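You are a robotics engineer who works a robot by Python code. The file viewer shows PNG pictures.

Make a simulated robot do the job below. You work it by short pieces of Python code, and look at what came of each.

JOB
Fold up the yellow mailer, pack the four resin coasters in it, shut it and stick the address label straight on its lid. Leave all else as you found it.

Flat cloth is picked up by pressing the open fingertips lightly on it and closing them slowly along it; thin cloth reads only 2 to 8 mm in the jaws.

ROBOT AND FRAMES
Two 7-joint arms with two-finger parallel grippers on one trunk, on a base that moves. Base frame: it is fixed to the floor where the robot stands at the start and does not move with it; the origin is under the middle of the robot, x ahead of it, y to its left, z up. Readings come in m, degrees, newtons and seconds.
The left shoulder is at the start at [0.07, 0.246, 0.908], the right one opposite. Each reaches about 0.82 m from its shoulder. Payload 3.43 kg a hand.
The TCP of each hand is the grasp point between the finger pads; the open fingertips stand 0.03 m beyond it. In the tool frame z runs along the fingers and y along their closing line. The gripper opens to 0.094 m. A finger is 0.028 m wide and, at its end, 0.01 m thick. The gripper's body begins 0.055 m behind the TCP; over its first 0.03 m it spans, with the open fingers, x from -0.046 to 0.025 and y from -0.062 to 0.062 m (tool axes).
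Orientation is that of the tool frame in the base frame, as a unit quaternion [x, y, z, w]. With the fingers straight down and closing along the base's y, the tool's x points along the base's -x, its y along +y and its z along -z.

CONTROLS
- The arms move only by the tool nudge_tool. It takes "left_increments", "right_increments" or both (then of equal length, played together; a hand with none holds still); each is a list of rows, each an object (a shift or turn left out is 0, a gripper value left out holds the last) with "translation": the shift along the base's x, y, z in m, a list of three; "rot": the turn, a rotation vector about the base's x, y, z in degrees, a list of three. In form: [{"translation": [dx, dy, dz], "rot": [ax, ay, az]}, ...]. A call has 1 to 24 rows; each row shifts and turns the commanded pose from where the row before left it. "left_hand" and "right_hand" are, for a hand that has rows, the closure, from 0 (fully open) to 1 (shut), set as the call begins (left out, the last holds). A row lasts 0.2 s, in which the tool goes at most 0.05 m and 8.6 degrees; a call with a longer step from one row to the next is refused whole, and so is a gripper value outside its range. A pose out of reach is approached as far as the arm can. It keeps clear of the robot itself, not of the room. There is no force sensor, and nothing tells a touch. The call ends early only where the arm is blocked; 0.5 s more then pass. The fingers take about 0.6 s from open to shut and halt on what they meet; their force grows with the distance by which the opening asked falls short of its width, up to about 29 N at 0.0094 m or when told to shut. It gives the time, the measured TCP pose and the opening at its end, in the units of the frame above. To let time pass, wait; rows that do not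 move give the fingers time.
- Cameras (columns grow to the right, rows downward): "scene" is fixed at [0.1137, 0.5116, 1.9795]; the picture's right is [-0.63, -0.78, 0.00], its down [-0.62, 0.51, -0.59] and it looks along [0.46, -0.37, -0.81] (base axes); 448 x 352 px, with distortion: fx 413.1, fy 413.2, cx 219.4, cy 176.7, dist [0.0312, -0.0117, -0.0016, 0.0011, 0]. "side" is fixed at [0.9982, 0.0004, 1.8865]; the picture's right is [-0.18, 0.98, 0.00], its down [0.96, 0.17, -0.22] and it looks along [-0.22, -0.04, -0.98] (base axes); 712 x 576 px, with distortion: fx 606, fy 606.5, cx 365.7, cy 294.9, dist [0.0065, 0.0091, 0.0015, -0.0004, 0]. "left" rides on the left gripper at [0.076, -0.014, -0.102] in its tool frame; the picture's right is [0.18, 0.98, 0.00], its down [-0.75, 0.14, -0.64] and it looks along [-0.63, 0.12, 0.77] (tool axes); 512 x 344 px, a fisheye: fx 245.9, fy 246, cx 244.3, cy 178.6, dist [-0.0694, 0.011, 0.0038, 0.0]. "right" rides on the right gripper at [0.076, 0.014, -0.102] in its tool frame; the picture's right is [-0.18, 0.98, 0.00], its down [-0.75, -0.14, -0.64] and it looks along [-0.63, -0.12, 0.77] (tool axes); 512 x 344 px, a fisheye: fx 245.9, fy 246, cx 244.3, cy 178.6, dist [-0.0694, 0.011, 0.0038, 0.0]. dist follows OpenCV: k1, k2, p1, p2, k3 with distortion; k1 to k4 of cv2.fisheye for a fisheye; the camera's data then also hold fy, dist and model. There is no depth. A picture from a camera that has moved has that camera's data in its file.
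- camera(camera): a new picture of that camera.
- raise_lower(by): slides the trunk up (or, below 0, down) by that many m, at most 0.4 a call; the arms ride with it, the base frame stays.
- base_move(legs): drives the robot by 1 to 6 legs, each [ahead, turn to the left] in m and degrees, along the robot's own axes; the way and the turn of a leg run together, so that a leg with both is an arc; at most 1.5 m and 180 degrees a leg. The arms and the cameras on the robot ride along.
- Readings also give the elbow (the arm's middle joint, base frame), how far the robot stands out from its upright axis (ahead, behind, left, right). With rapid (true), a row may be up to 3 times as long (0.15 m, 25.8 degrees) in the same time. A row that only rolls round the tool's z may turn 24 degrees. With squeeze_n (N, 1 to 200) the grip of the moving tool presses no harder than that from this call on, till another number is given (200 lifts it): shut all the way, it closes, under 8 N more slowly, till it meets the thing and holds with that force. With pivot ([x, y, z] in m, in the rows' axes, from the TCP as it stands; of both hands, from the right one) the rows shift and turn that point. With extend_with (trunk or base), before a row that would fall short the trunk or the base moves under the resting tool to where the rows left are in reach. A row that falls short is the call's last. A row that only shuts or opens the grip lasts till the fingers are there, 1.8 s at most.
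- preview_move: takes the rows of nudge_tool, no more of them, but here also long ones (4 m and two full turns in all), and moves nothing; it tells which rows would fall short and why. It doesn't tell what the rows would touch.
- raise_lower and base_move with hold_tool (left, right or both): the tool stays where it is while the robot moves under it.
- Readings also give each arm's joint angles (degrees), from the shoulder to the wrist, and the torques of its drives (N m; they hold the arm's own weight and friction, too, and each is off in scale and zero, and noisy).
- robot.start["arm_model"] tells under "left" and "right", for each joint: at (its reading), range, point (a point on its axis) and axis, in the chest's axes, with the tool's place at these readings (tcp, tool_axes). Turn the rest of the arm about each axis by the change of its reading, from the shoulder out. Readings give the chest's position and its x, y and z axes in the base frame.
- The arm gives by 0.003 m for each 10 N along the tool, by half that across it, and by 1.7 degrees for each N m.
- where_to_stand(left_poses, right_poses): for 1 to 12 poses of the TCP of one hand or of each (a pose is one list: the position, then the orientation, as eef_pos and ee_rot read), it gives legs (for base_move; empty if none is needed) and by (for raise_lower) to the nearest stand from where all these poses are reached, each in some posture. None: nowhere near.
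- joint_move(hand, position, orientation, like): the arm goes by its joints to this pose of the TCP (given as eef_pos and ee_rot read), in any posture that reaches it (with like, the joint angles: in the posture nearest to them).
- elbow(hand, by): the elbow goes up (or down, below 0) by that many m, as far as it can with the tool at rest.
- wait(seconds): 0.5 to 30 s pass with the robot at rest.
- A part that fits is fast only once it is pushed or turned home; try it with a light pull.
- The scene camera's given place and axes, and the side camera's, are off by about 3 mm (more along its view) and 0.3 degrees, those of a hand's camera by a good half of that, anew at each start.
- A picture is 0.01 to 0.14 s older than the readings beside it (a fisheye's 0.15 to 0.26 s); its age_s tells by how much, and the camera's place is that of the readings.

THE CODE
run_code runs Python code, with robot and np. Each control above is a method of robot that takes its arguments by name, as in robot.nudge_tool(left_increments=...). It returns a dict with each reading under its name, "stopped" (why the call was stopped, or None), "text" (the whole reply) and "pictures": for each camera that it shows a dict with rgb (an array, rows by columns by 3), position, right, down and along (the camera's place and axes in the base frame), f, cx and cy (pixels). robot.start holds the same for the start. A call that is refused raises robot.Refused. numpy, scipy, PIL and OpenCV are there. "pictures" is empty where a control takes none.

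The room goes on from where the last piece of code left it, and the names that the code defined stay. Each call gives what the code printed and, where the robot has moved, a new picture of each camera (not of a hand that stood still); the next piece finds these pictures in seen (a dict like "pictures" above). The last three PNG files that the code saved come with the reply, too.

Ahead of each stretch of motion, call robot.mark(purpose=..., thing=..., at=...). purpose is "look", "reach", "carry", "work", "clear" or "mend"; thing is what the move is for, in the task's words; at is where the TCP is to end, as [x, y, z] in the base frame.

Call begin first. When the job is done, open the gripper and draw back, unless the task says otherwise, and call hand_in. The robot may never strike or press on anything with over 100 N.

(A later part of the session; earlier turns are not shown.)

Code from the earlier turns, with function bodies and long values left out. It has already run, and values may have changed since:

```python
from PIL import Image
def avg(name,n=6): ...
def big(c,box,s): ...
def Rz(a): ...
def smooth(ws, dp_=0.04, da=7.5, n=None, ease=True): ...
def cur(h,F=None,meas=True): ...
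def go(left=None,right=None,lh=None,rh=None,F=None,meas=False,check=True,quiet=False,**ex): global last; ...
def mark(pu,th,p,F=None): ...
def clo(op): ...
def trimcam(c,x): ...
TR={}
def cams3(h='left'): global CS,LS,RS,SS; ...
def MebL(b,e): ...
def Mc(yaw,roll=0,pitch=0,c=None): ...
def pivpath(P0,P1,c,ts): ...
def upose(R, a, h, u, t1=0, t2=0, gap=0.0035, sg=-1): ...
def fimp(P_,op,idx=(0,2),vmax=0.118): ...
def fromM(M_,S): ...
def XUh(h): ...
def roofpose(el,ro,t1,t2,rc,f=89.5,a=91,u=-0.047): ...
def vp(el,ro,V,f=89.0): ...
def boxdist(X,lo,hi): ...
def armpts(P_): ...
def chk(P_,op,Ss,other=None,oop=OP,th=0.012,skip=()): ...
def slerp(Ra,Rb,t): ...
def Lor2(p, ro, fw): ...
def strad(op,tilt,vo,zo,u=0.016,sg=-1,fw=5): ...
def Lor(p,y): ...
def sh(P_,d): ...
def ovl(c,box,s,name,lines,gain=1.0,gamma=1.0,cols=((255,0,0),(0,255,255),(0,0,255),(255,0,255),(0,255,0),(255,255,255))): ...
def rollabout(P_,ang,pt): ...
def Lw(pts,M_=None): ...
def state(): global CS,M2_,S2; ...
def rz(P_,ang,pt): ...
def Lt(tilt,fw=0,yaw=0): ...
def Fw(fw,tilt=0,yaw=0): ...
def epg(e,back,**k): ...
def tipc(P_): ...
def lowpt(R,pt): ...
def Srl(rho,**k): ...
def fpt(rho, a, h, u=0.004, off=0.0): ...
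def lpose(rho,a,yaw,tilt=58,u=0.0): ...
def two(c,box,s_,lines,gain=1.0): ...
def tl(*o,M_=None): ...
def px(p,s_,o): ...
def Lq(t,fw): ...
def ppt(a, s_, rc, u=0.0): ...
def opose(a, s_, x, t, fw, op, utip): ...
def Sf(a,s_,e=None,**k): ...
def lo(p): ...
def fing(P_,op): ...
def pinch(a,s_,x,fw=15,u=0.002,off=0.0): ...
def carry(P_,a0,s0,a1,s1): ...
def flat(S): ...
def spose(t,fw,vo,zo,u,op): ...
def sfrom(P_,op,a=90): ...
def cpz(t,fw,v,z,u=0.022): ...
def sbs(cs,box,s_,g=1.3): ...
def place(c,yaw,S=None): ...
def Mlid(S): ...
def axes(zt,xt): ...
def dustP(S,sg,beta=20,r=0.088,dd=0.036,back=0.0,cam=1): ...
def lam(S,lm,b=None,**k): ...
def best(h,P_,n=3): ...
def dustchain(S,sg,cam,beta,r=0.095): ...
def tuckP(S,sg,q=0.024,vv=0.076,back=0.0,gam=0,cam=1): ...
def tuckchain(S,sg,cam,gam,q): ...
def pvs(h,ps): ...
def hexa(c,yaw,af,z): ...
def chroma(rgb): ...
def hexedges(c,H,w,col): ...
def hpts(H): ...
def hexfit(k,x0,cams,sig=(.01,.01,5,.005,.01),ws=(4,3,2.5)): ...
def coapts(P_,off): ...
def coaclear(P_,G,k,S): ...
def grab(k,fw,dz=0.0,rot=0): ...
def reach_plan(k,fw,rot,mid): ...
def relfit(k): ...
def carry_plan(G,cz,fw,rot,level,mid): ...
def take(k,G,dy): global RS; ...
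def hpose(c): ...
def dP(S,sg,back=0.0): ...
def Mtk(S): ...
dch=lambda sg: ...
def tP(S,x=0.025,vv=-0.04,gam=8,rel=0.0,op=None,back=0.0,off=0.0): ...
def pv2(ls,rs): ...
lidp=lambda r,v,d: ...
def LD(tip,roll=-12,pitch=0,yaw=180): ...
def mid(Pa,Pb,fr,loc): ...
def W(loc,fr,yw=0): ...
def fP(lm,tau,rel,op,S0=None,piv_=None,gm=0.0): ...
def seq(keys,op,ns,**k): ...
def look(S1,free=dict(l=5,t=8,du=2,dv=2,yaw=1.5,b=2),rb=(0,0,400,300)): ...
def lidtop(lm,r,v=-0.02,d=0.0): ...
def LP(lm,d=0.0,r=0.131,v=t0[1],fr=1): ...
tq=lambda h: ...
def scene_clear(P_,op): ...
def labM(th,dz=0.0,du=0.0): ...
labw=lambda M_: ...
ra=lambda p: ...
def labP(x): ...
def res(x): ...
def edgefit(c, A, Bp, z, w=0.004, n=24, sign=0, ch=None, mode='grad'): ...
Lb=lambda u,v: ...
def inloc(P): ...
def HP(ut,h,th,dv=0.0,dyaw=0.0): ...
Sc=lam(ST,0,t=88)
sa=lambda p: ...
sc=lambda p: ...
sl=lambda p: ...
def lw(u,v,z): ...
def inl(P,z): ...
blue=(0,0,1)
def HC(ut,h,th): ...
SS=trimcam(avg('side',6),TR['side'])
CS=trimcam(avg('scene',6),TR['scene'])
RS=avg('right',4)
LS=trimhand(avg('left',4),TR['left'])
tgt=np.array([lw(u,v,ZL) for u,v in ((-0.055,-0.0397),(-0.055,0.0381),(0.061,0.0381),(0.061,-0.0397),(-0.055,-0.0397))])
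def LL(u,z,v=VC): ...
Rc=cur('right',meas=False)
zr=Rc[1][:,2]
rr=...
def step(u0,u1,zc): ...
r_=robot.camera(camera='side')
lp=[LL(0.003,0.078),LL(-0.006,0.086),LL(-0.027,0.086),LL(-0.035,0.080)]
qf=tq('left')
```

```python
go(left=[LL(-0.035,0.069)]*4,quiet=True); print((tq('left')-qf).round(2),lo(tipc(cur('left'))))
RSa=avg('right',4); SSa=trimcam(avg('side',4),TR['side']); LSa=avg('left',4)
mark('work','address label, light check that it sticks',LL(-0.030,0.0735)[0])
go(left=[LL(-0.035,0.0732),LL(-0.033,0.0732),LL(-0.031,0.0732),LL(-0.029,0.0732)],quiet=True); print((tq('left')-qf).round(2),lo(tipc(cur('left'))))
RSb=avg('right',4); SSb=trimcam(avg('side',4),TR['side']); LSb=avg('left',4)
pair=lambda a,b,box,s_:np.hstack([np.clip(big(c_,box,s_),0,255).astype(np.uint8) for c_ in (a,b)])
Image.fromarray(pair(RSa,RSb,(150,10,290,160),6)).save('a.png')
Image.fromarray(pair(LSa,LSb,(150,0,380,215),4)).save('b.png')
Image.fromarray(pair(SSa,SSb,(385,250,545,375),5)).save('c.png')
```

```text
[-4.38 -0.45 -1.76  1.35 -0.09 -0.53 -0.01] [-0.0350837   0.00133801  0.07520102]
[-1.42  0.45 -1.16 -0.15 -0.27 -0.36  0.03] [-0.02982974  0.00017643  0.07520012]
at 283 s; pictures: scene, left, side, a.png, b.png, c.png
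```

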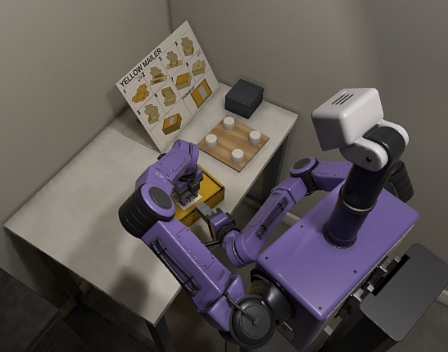

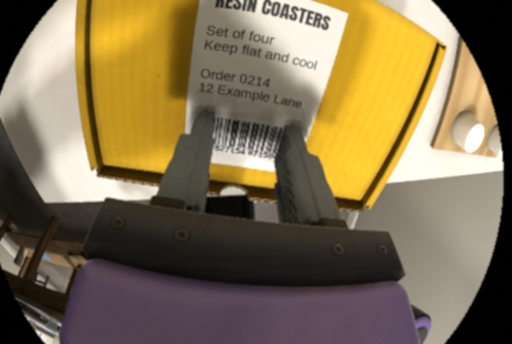

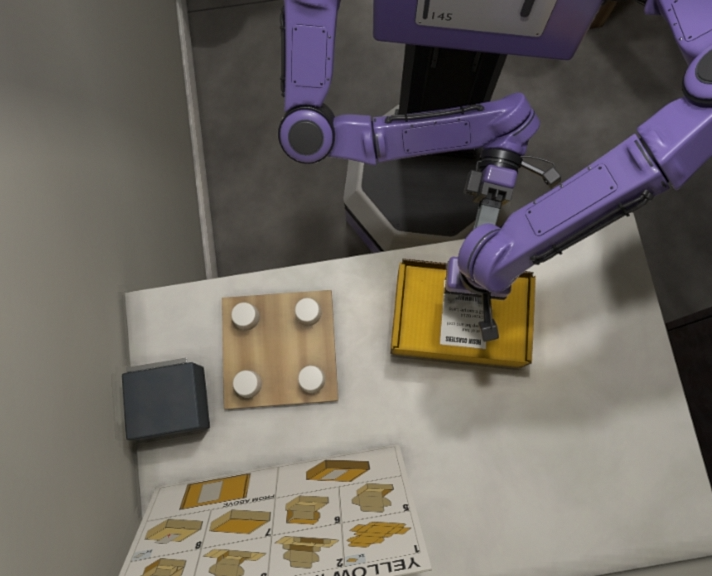

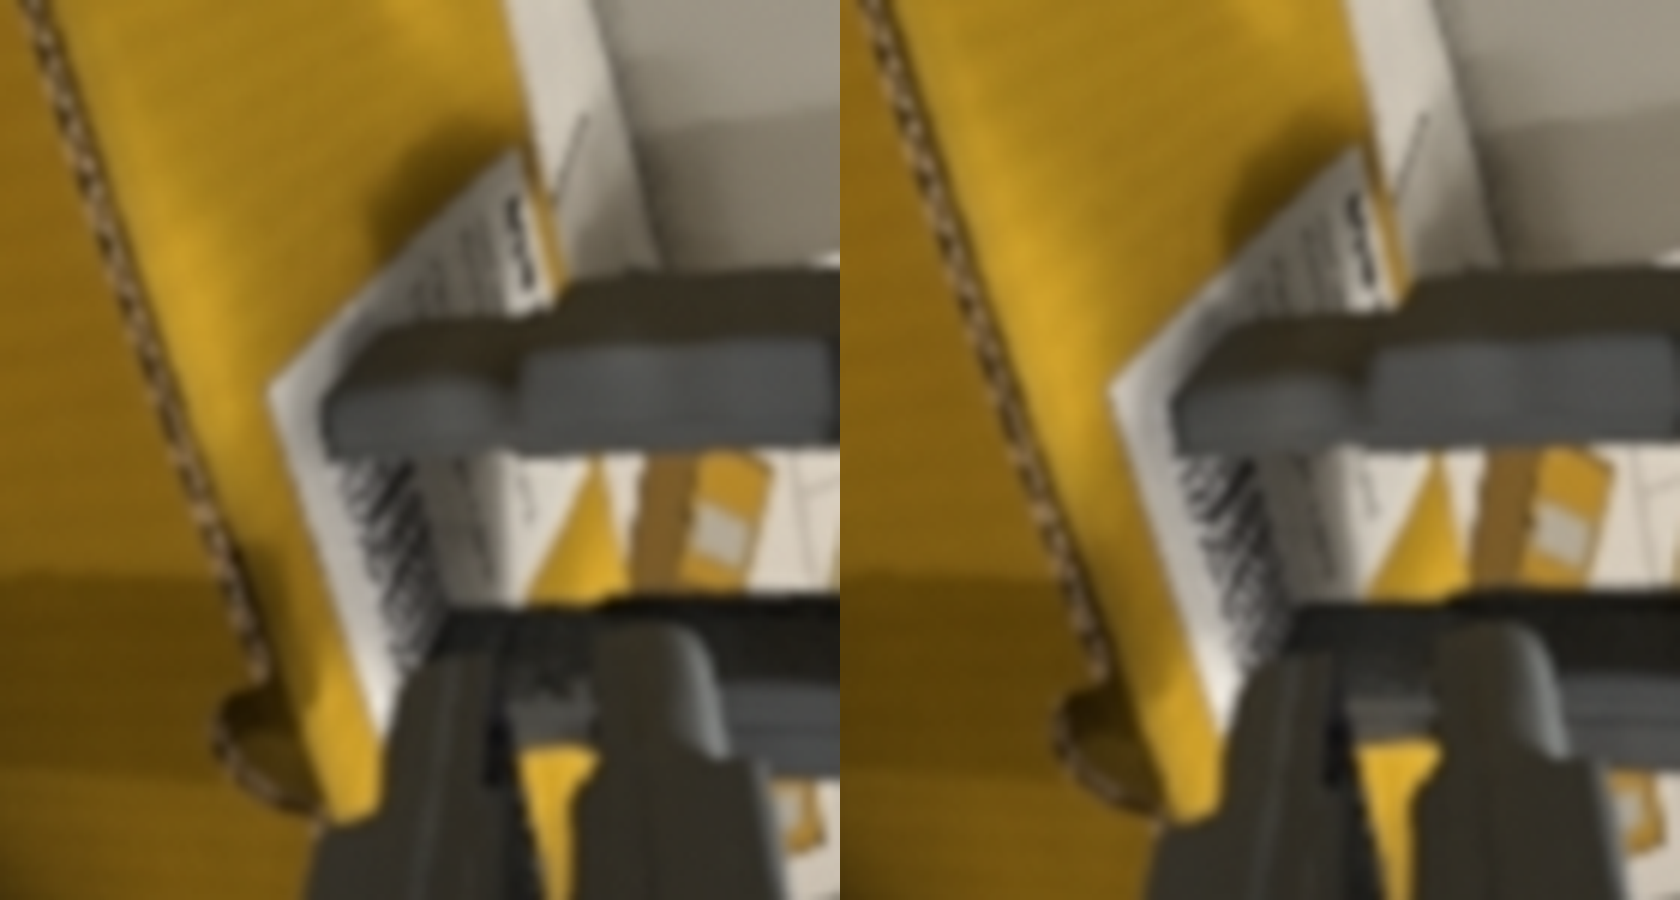

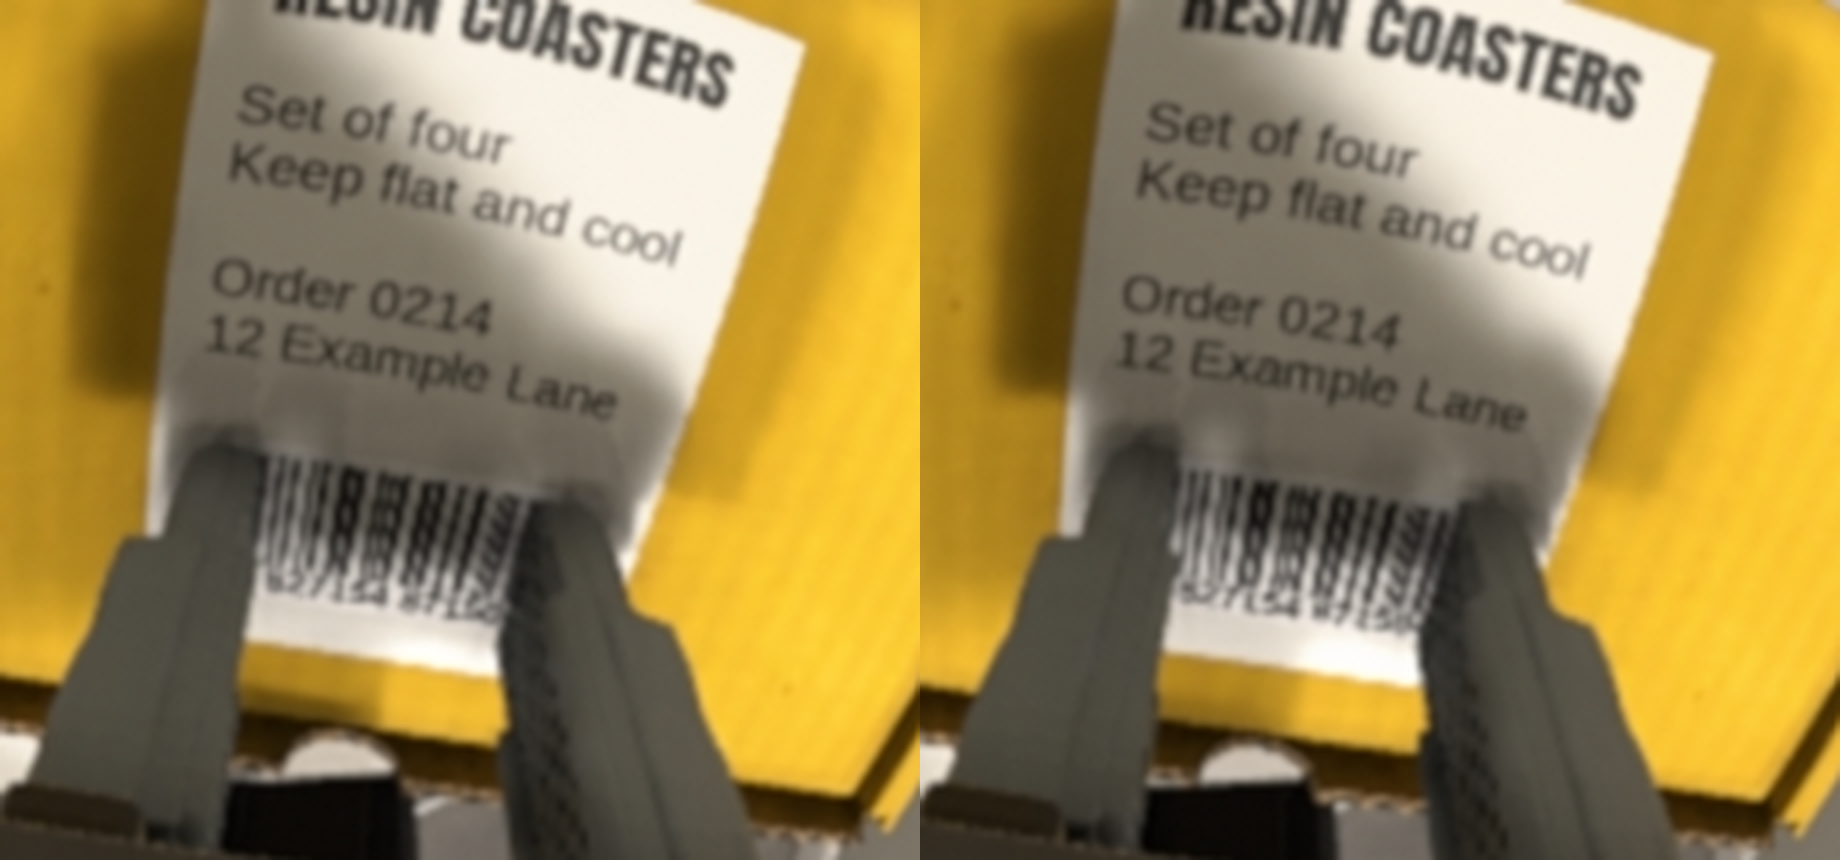

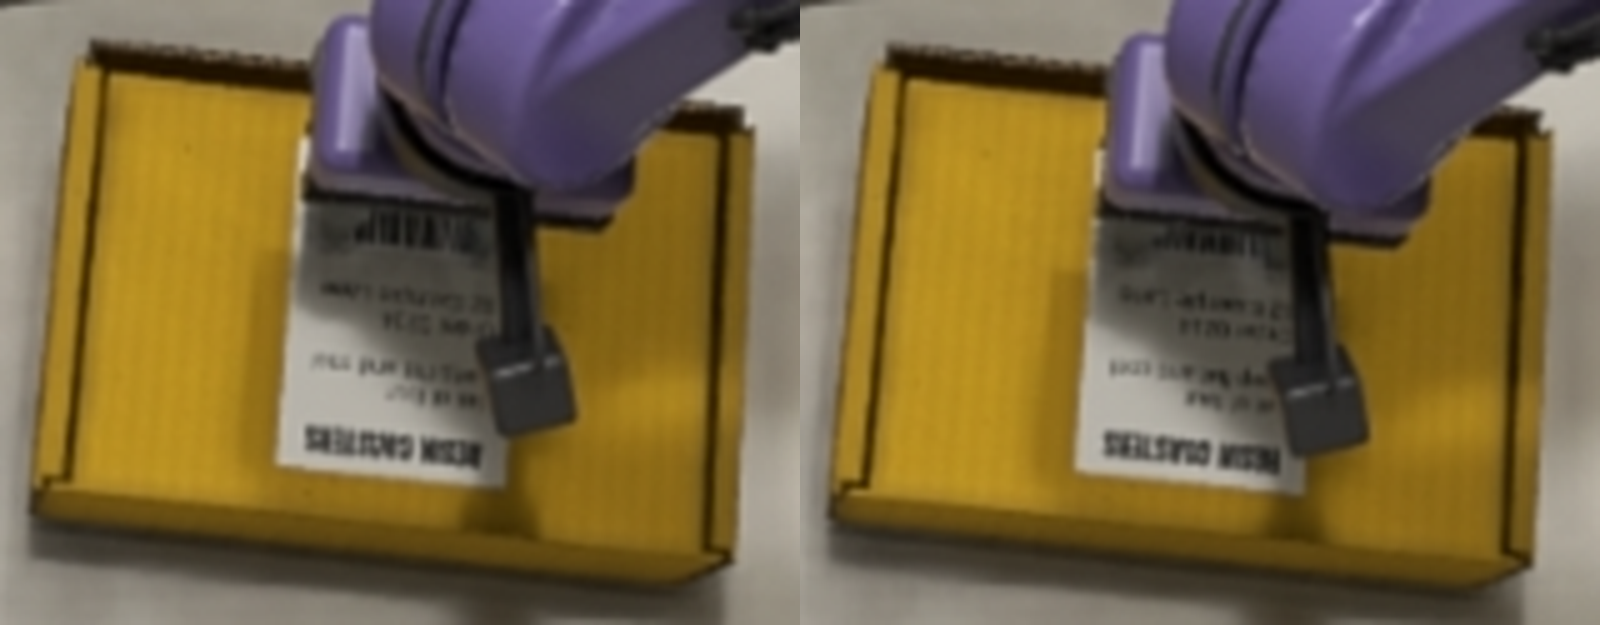

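```python
Lc=cur('left',meas=False); Rc=cur('right',meas=False)
Le=LL(-0.01,0.185,0.16); Re=(np.array([-0.095,-0.19,0.165]),Rz(12)@Rc[1])
n=8
lp=smooth([Lc,LL(-0.029,0.10),LL(-0.025,0.145,0.04),Le],0.04,6,n=n)
rr=smooth([Rc,(Rc[0]+np.array([-0.018,-0.03,0.014]),Rz(3)@Rc[1]),Re],0.04,6,n=n)
print(pv2(lp,rr))
for a,b in zip(lp,rr): print(lo(tipc(a)).round(3),chk(a,0.094,[Sc],b,0.094,th=0.01),chk(b,0.094,[Sc],th=0.02))
```

```text
every row is in reach
[-0.029 -0.001  0.094] ['other 13'] []
[-0.028  0.01   0.122] [] []
[-0.026  0.033  0.141] [] []
[-0.023  0.06   0.156] [] []
[-0.02   0.087  0.169] [] []
[-0.016  0.115  0.179] [] []
[-0.012  0.145  0.184] [] []
[-0.01   0.16   0.185] [] []
at 283 s; pictures: scene, side
```

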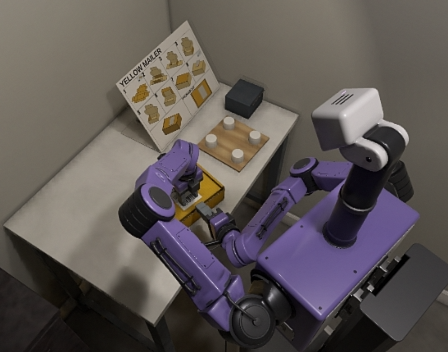

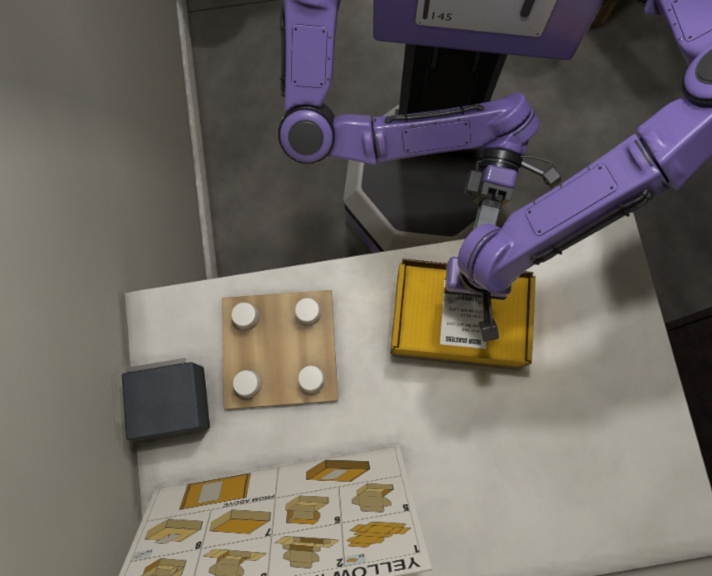

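```python
mark('clear','yellow mailer',Le[0])
go(left=lp[:2],right=rr[:2],quiet=True)
go(left=lp[2:],right=rr[2:],lh=0,rh=0)
robot.wait(seconds=3)
SS=trimcam(avg('side',6),TR['side']); CS=trimcam(avg('scene',6),TR['scene']); RS=avg('right',3); LS=avg('left',3)
Image.fromarray(np.clip(big(SS,(380,245,550,380),7)*1.1,0,255).astype(np.uint8)).save('a.png')
Image.fromarray(np.clip(big(CS,(130,150,240,250),9)*1.2,0,255).astype(np.uint8)).save('b.png')
s0=robot.start['pictures']
Image.fromarray(np.hstack([s0['side']['rgb'],SS['rgb']])).save('c.png')
```

```text
t 286.4 stopped None
left box [0.0625 0.0661 0.2166] z [ 0. -0. -1.] x [ 0.99 -0.15  0.  ] open 0.0939 [135.0, 30.5, 37.6, 94.6, 106.5, 79.1, 15.7]
right box [-0.0959 -0.1922  0.1649] z [ 0.96 -0.08 -0.25] x [ 0.08  1.   -0.03] open 0.0939 [55.9, 44.1, 85.0, 141.4, -61.4, 115.1, -40.8]
base [0.2269, 0.0562, 3.6] chest z 1.1521
 err left [-0.   0.9  1.6] [-0.2 -0.2 -0.1]
 err right [-0.9 -2.2 -0.1] [ 0.   0.2 -0.4]
at 289 s; pictures: scene, right, left, side, a.png, b.png, c.png
```

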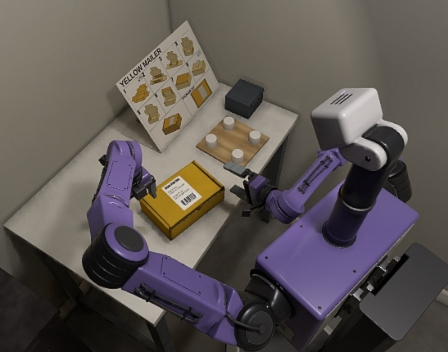

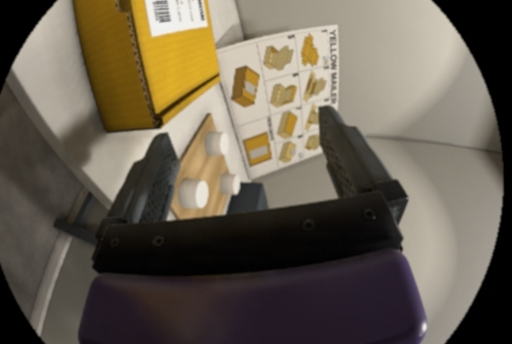

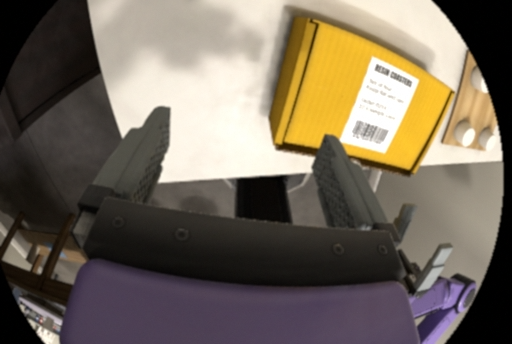

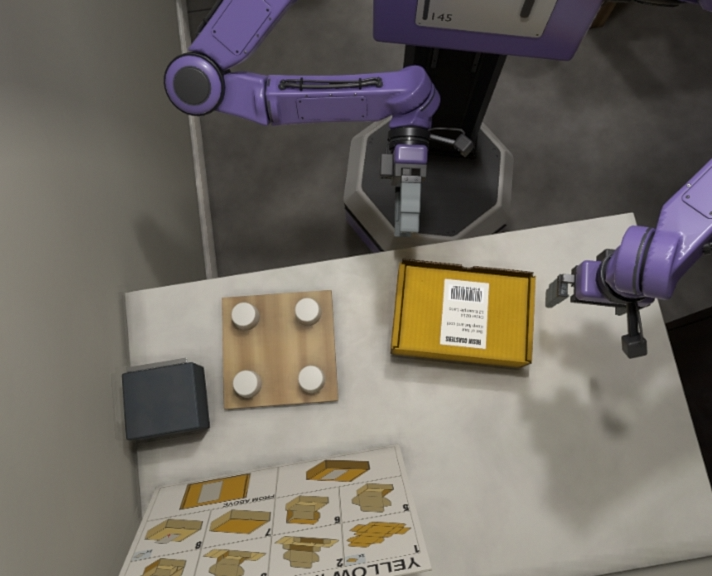

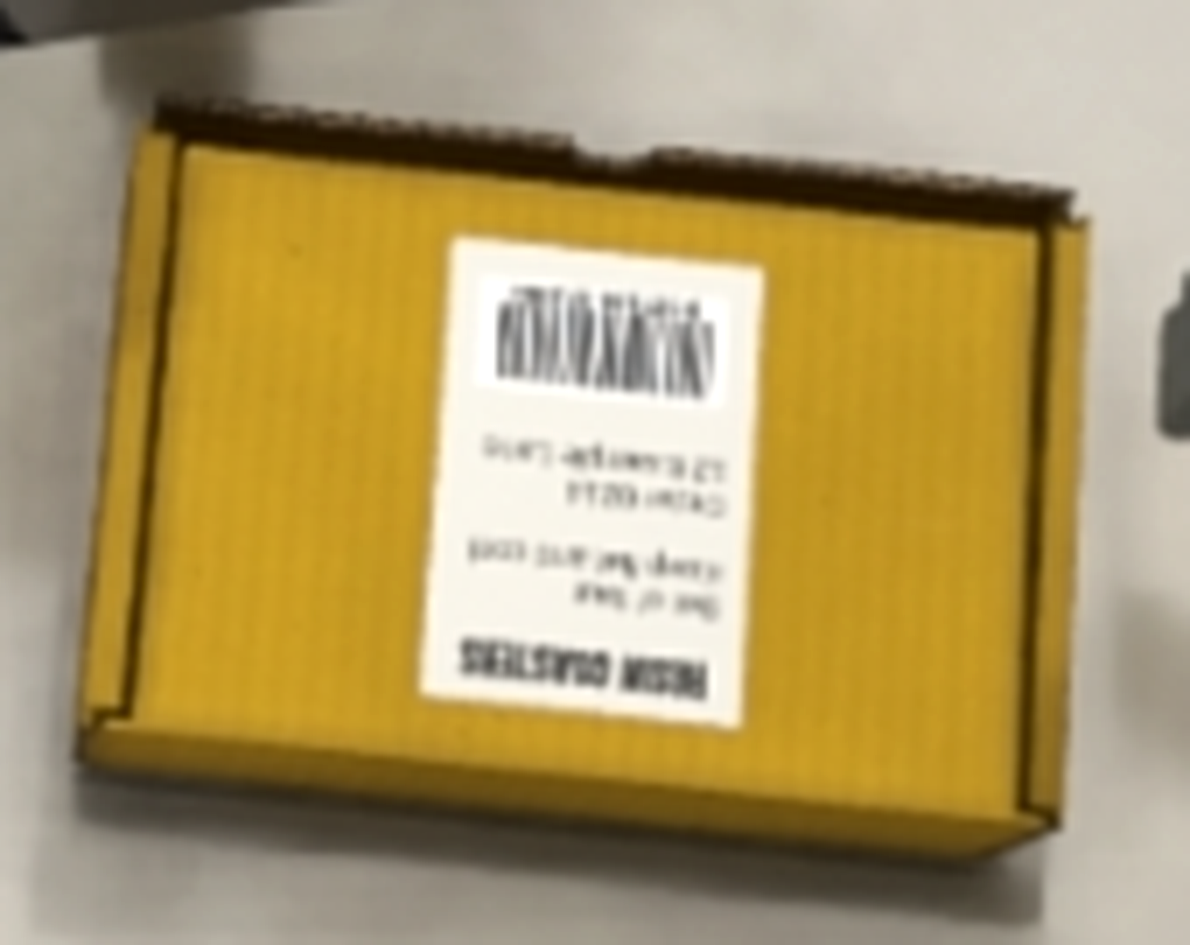

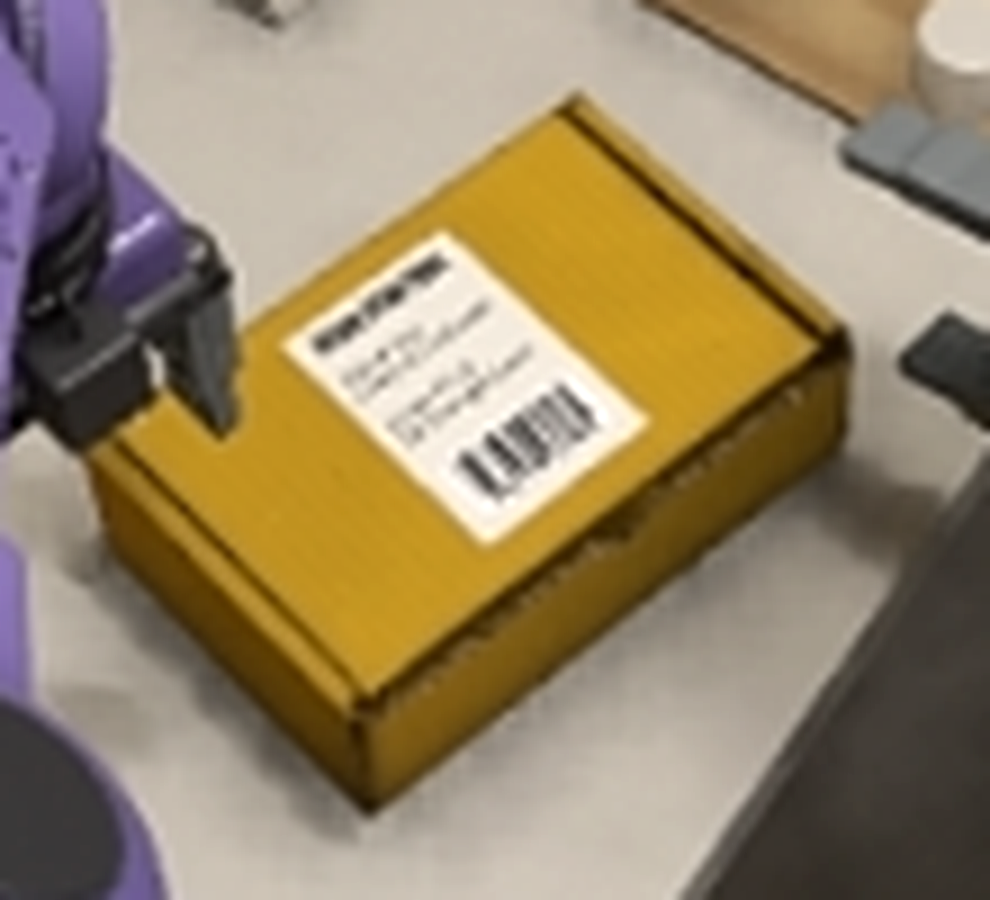

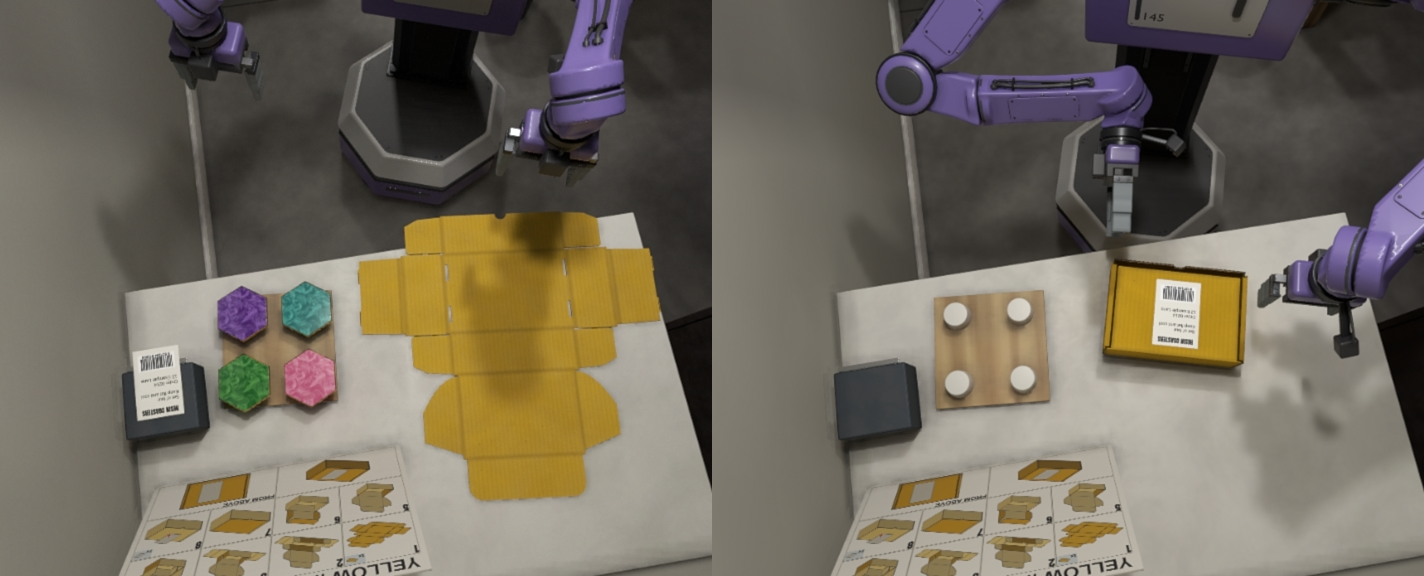

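```python
def line(a,b,z,**k):
    P=inl(edgefit(SS,lw(*a,z),lw(*b,z),z,**k),z)
    if abs(a[0]-b[0])>abs(a[1]-b[1]): pf=np.polyfit(P[:,0],P[:,1],1); return round(pf[1]*1000,1),round(np.degrees(pf[0]),2)
    pf=np.polyfit(P[:,1],P[:,0],1); return round(pf[1]*1000,1),round(-np.degrees(pf[0]),2)
print('gapL',line((-0.06,0.1065),(0.06,0.1065),0.077,mode='dark'),'gapR',line((-0.06,-0.1085),(0.06,-0.1085),0.077,mode='dark'))
print('lid front',line((-0.0695,-0.09),(-0.0695,0.09),0.0745,sign=-1),'back',line((0.078,-0.09),(0.078,0.09),0.0785,sign=1))
print('label L',line((-0.045,0.037),(0.055,0.037),0.077,ch=blue),'R',line((-0.045,-0.04),(0.055,-0.04),0.077,ch=blue))
print('label near',line((-0.053,-0.033),(-0.053,0.03),0.0755,ch=blue),'far',line((0.062,-0.033),(0.062,0.03),0.0785,ch=blue))
print('front wall top, outer',line((-0.081,0.025),(-0.081,0.10),0.077,sign=1),line((-0.081,-0.10),(-0.081,-0.025),0.077,sign=1))
Image.fromarray(np.clip(big(RS,(60,0,240,150),6)*1.3,0,255).astype(np.uint8)).save('a.png')
Image.fromarray(np.clip(big(LS,(255,0,470,190),5),0,255).astype(np.uint8)).save('b.png')
Image.fromarray(np.hstack([np.clip(big(c_,(0,0,448,352),2),0,255).astype(np.uint8) for c_ in (s0['scene'],CS)])).save('c.png')
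```

```text
gapL (np.float64(106.2), np.float64(0.47)) gapR (np.float64(-108.9), np.float64(0.2))
lid front (np.float64(-68.6), np.float64(0.07)) back (np.float64(78.3), np.float64(0.04))
label L (np.float64(37.6), np.float64(0.77)) R (np.float64(-39.4), np.float64(0.39))
label near (np.float64(-52.2), np.float64(-0.21)) far (np.float64(62.7), np.float64(0.5))
front wall top, outer (np.float64(-79.6), np.float64(0.52)) (np.float64(-80.1), np.float64(0.34))
at 289 s; pictures: a.png, b.png, c.png
```

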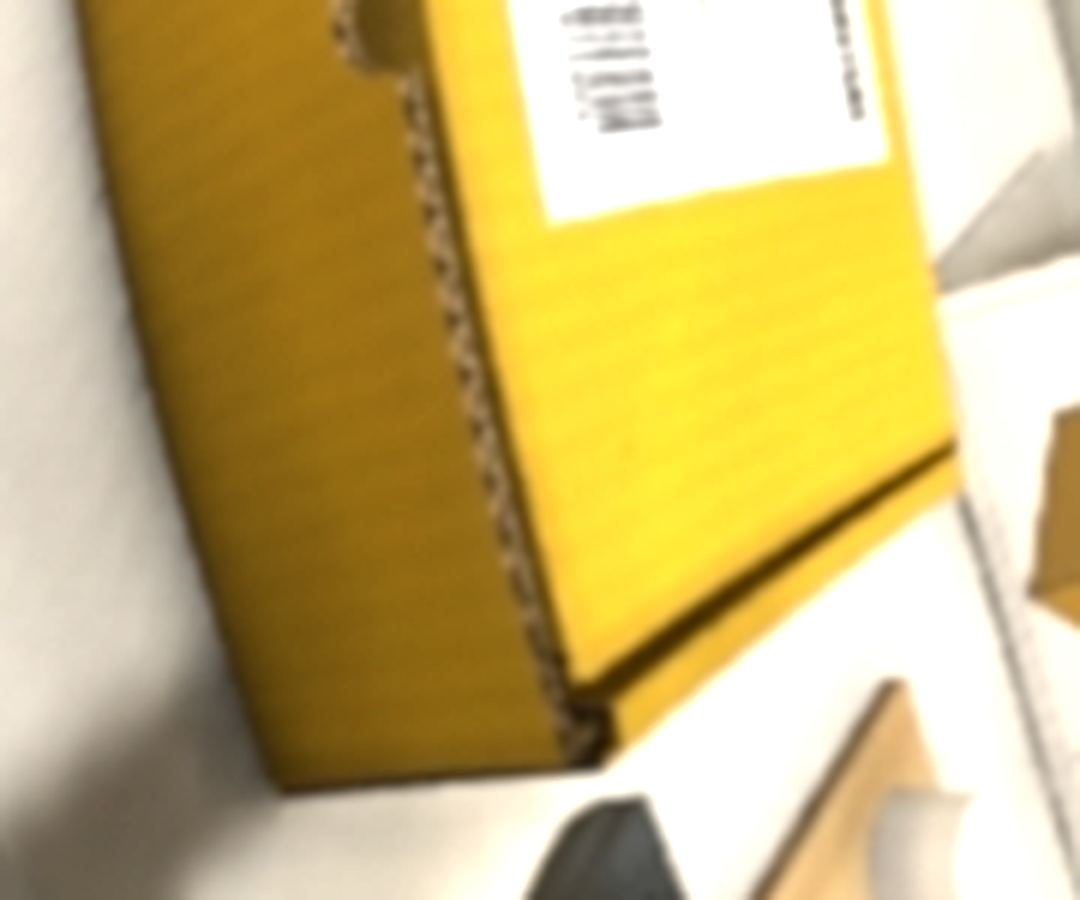

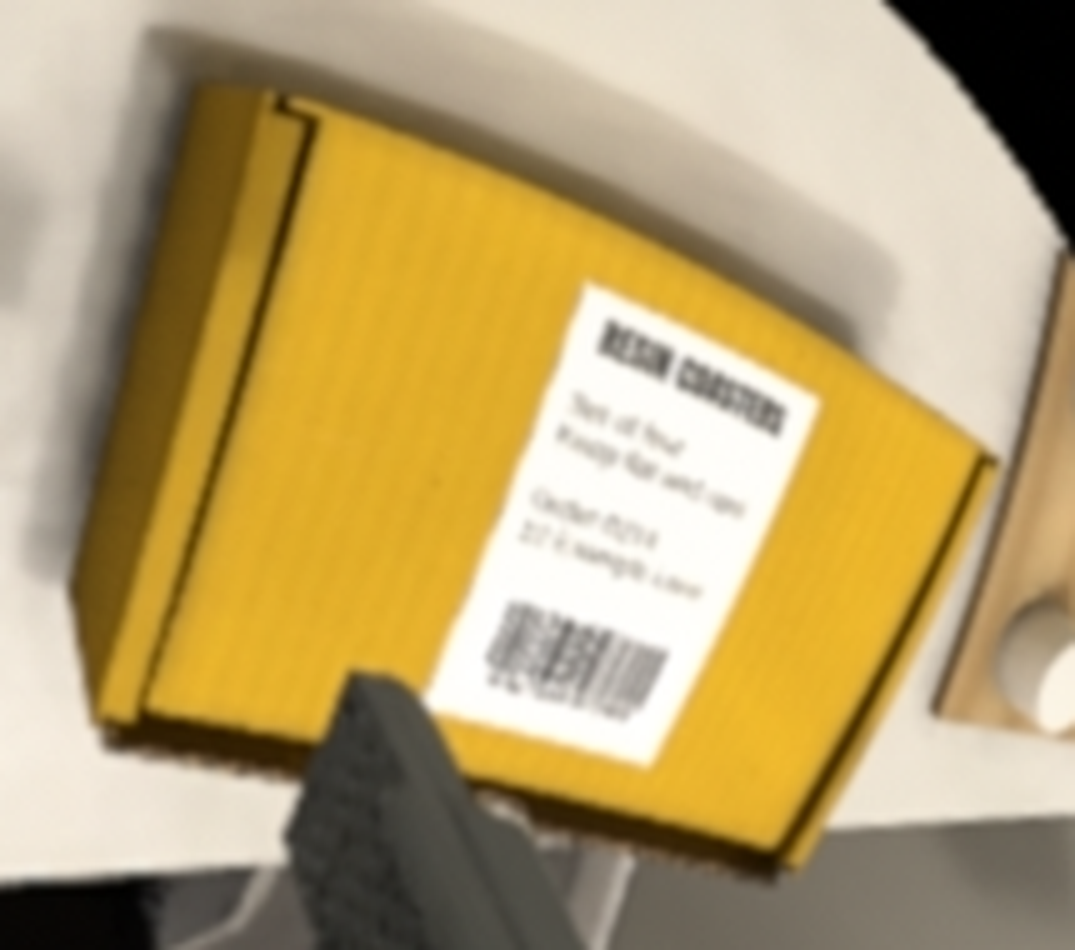

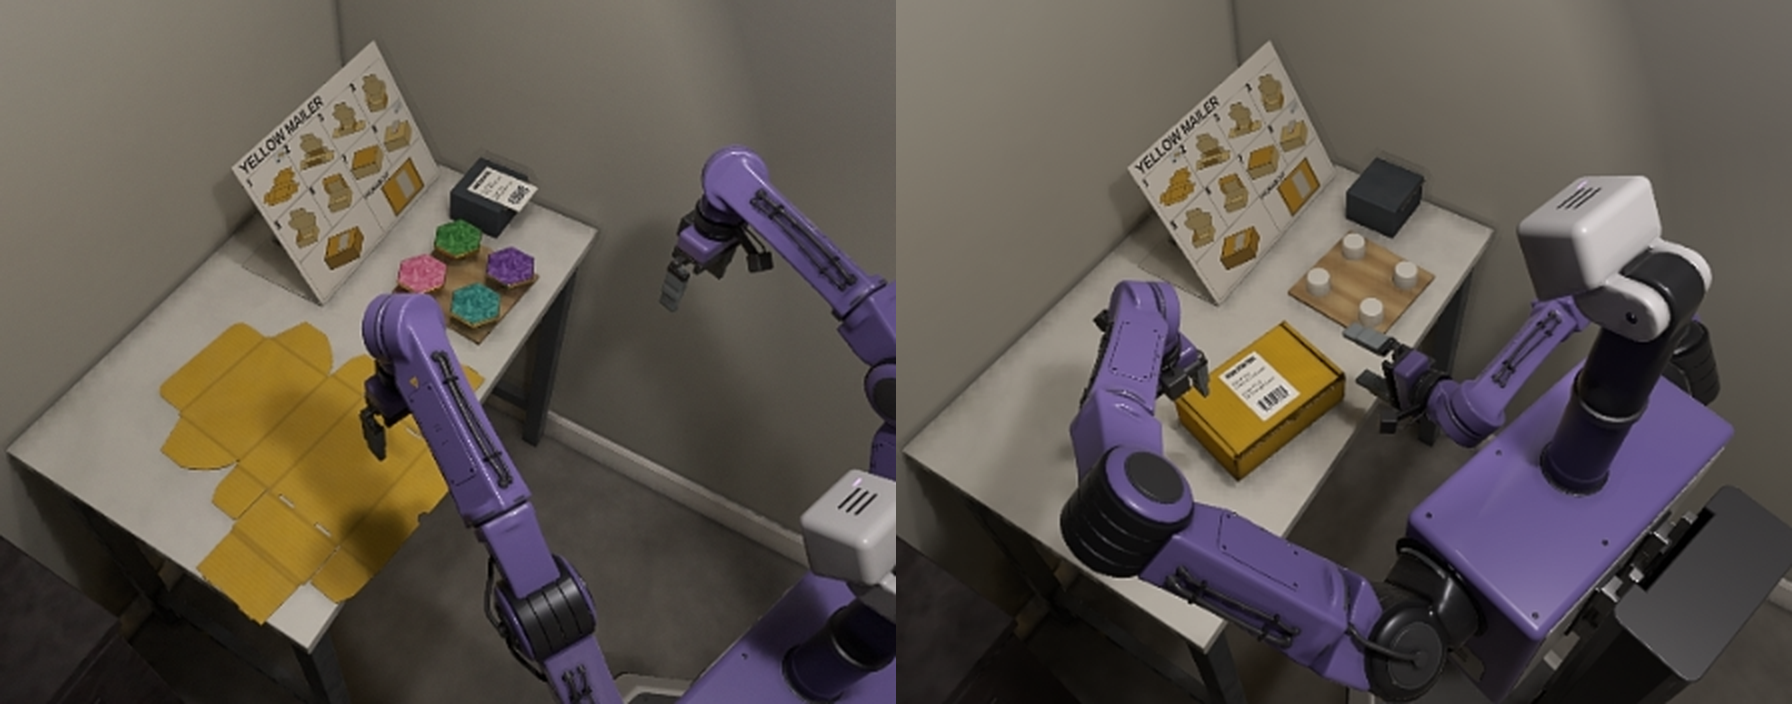

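Request:
hand_in()

```text
Handed in.
```

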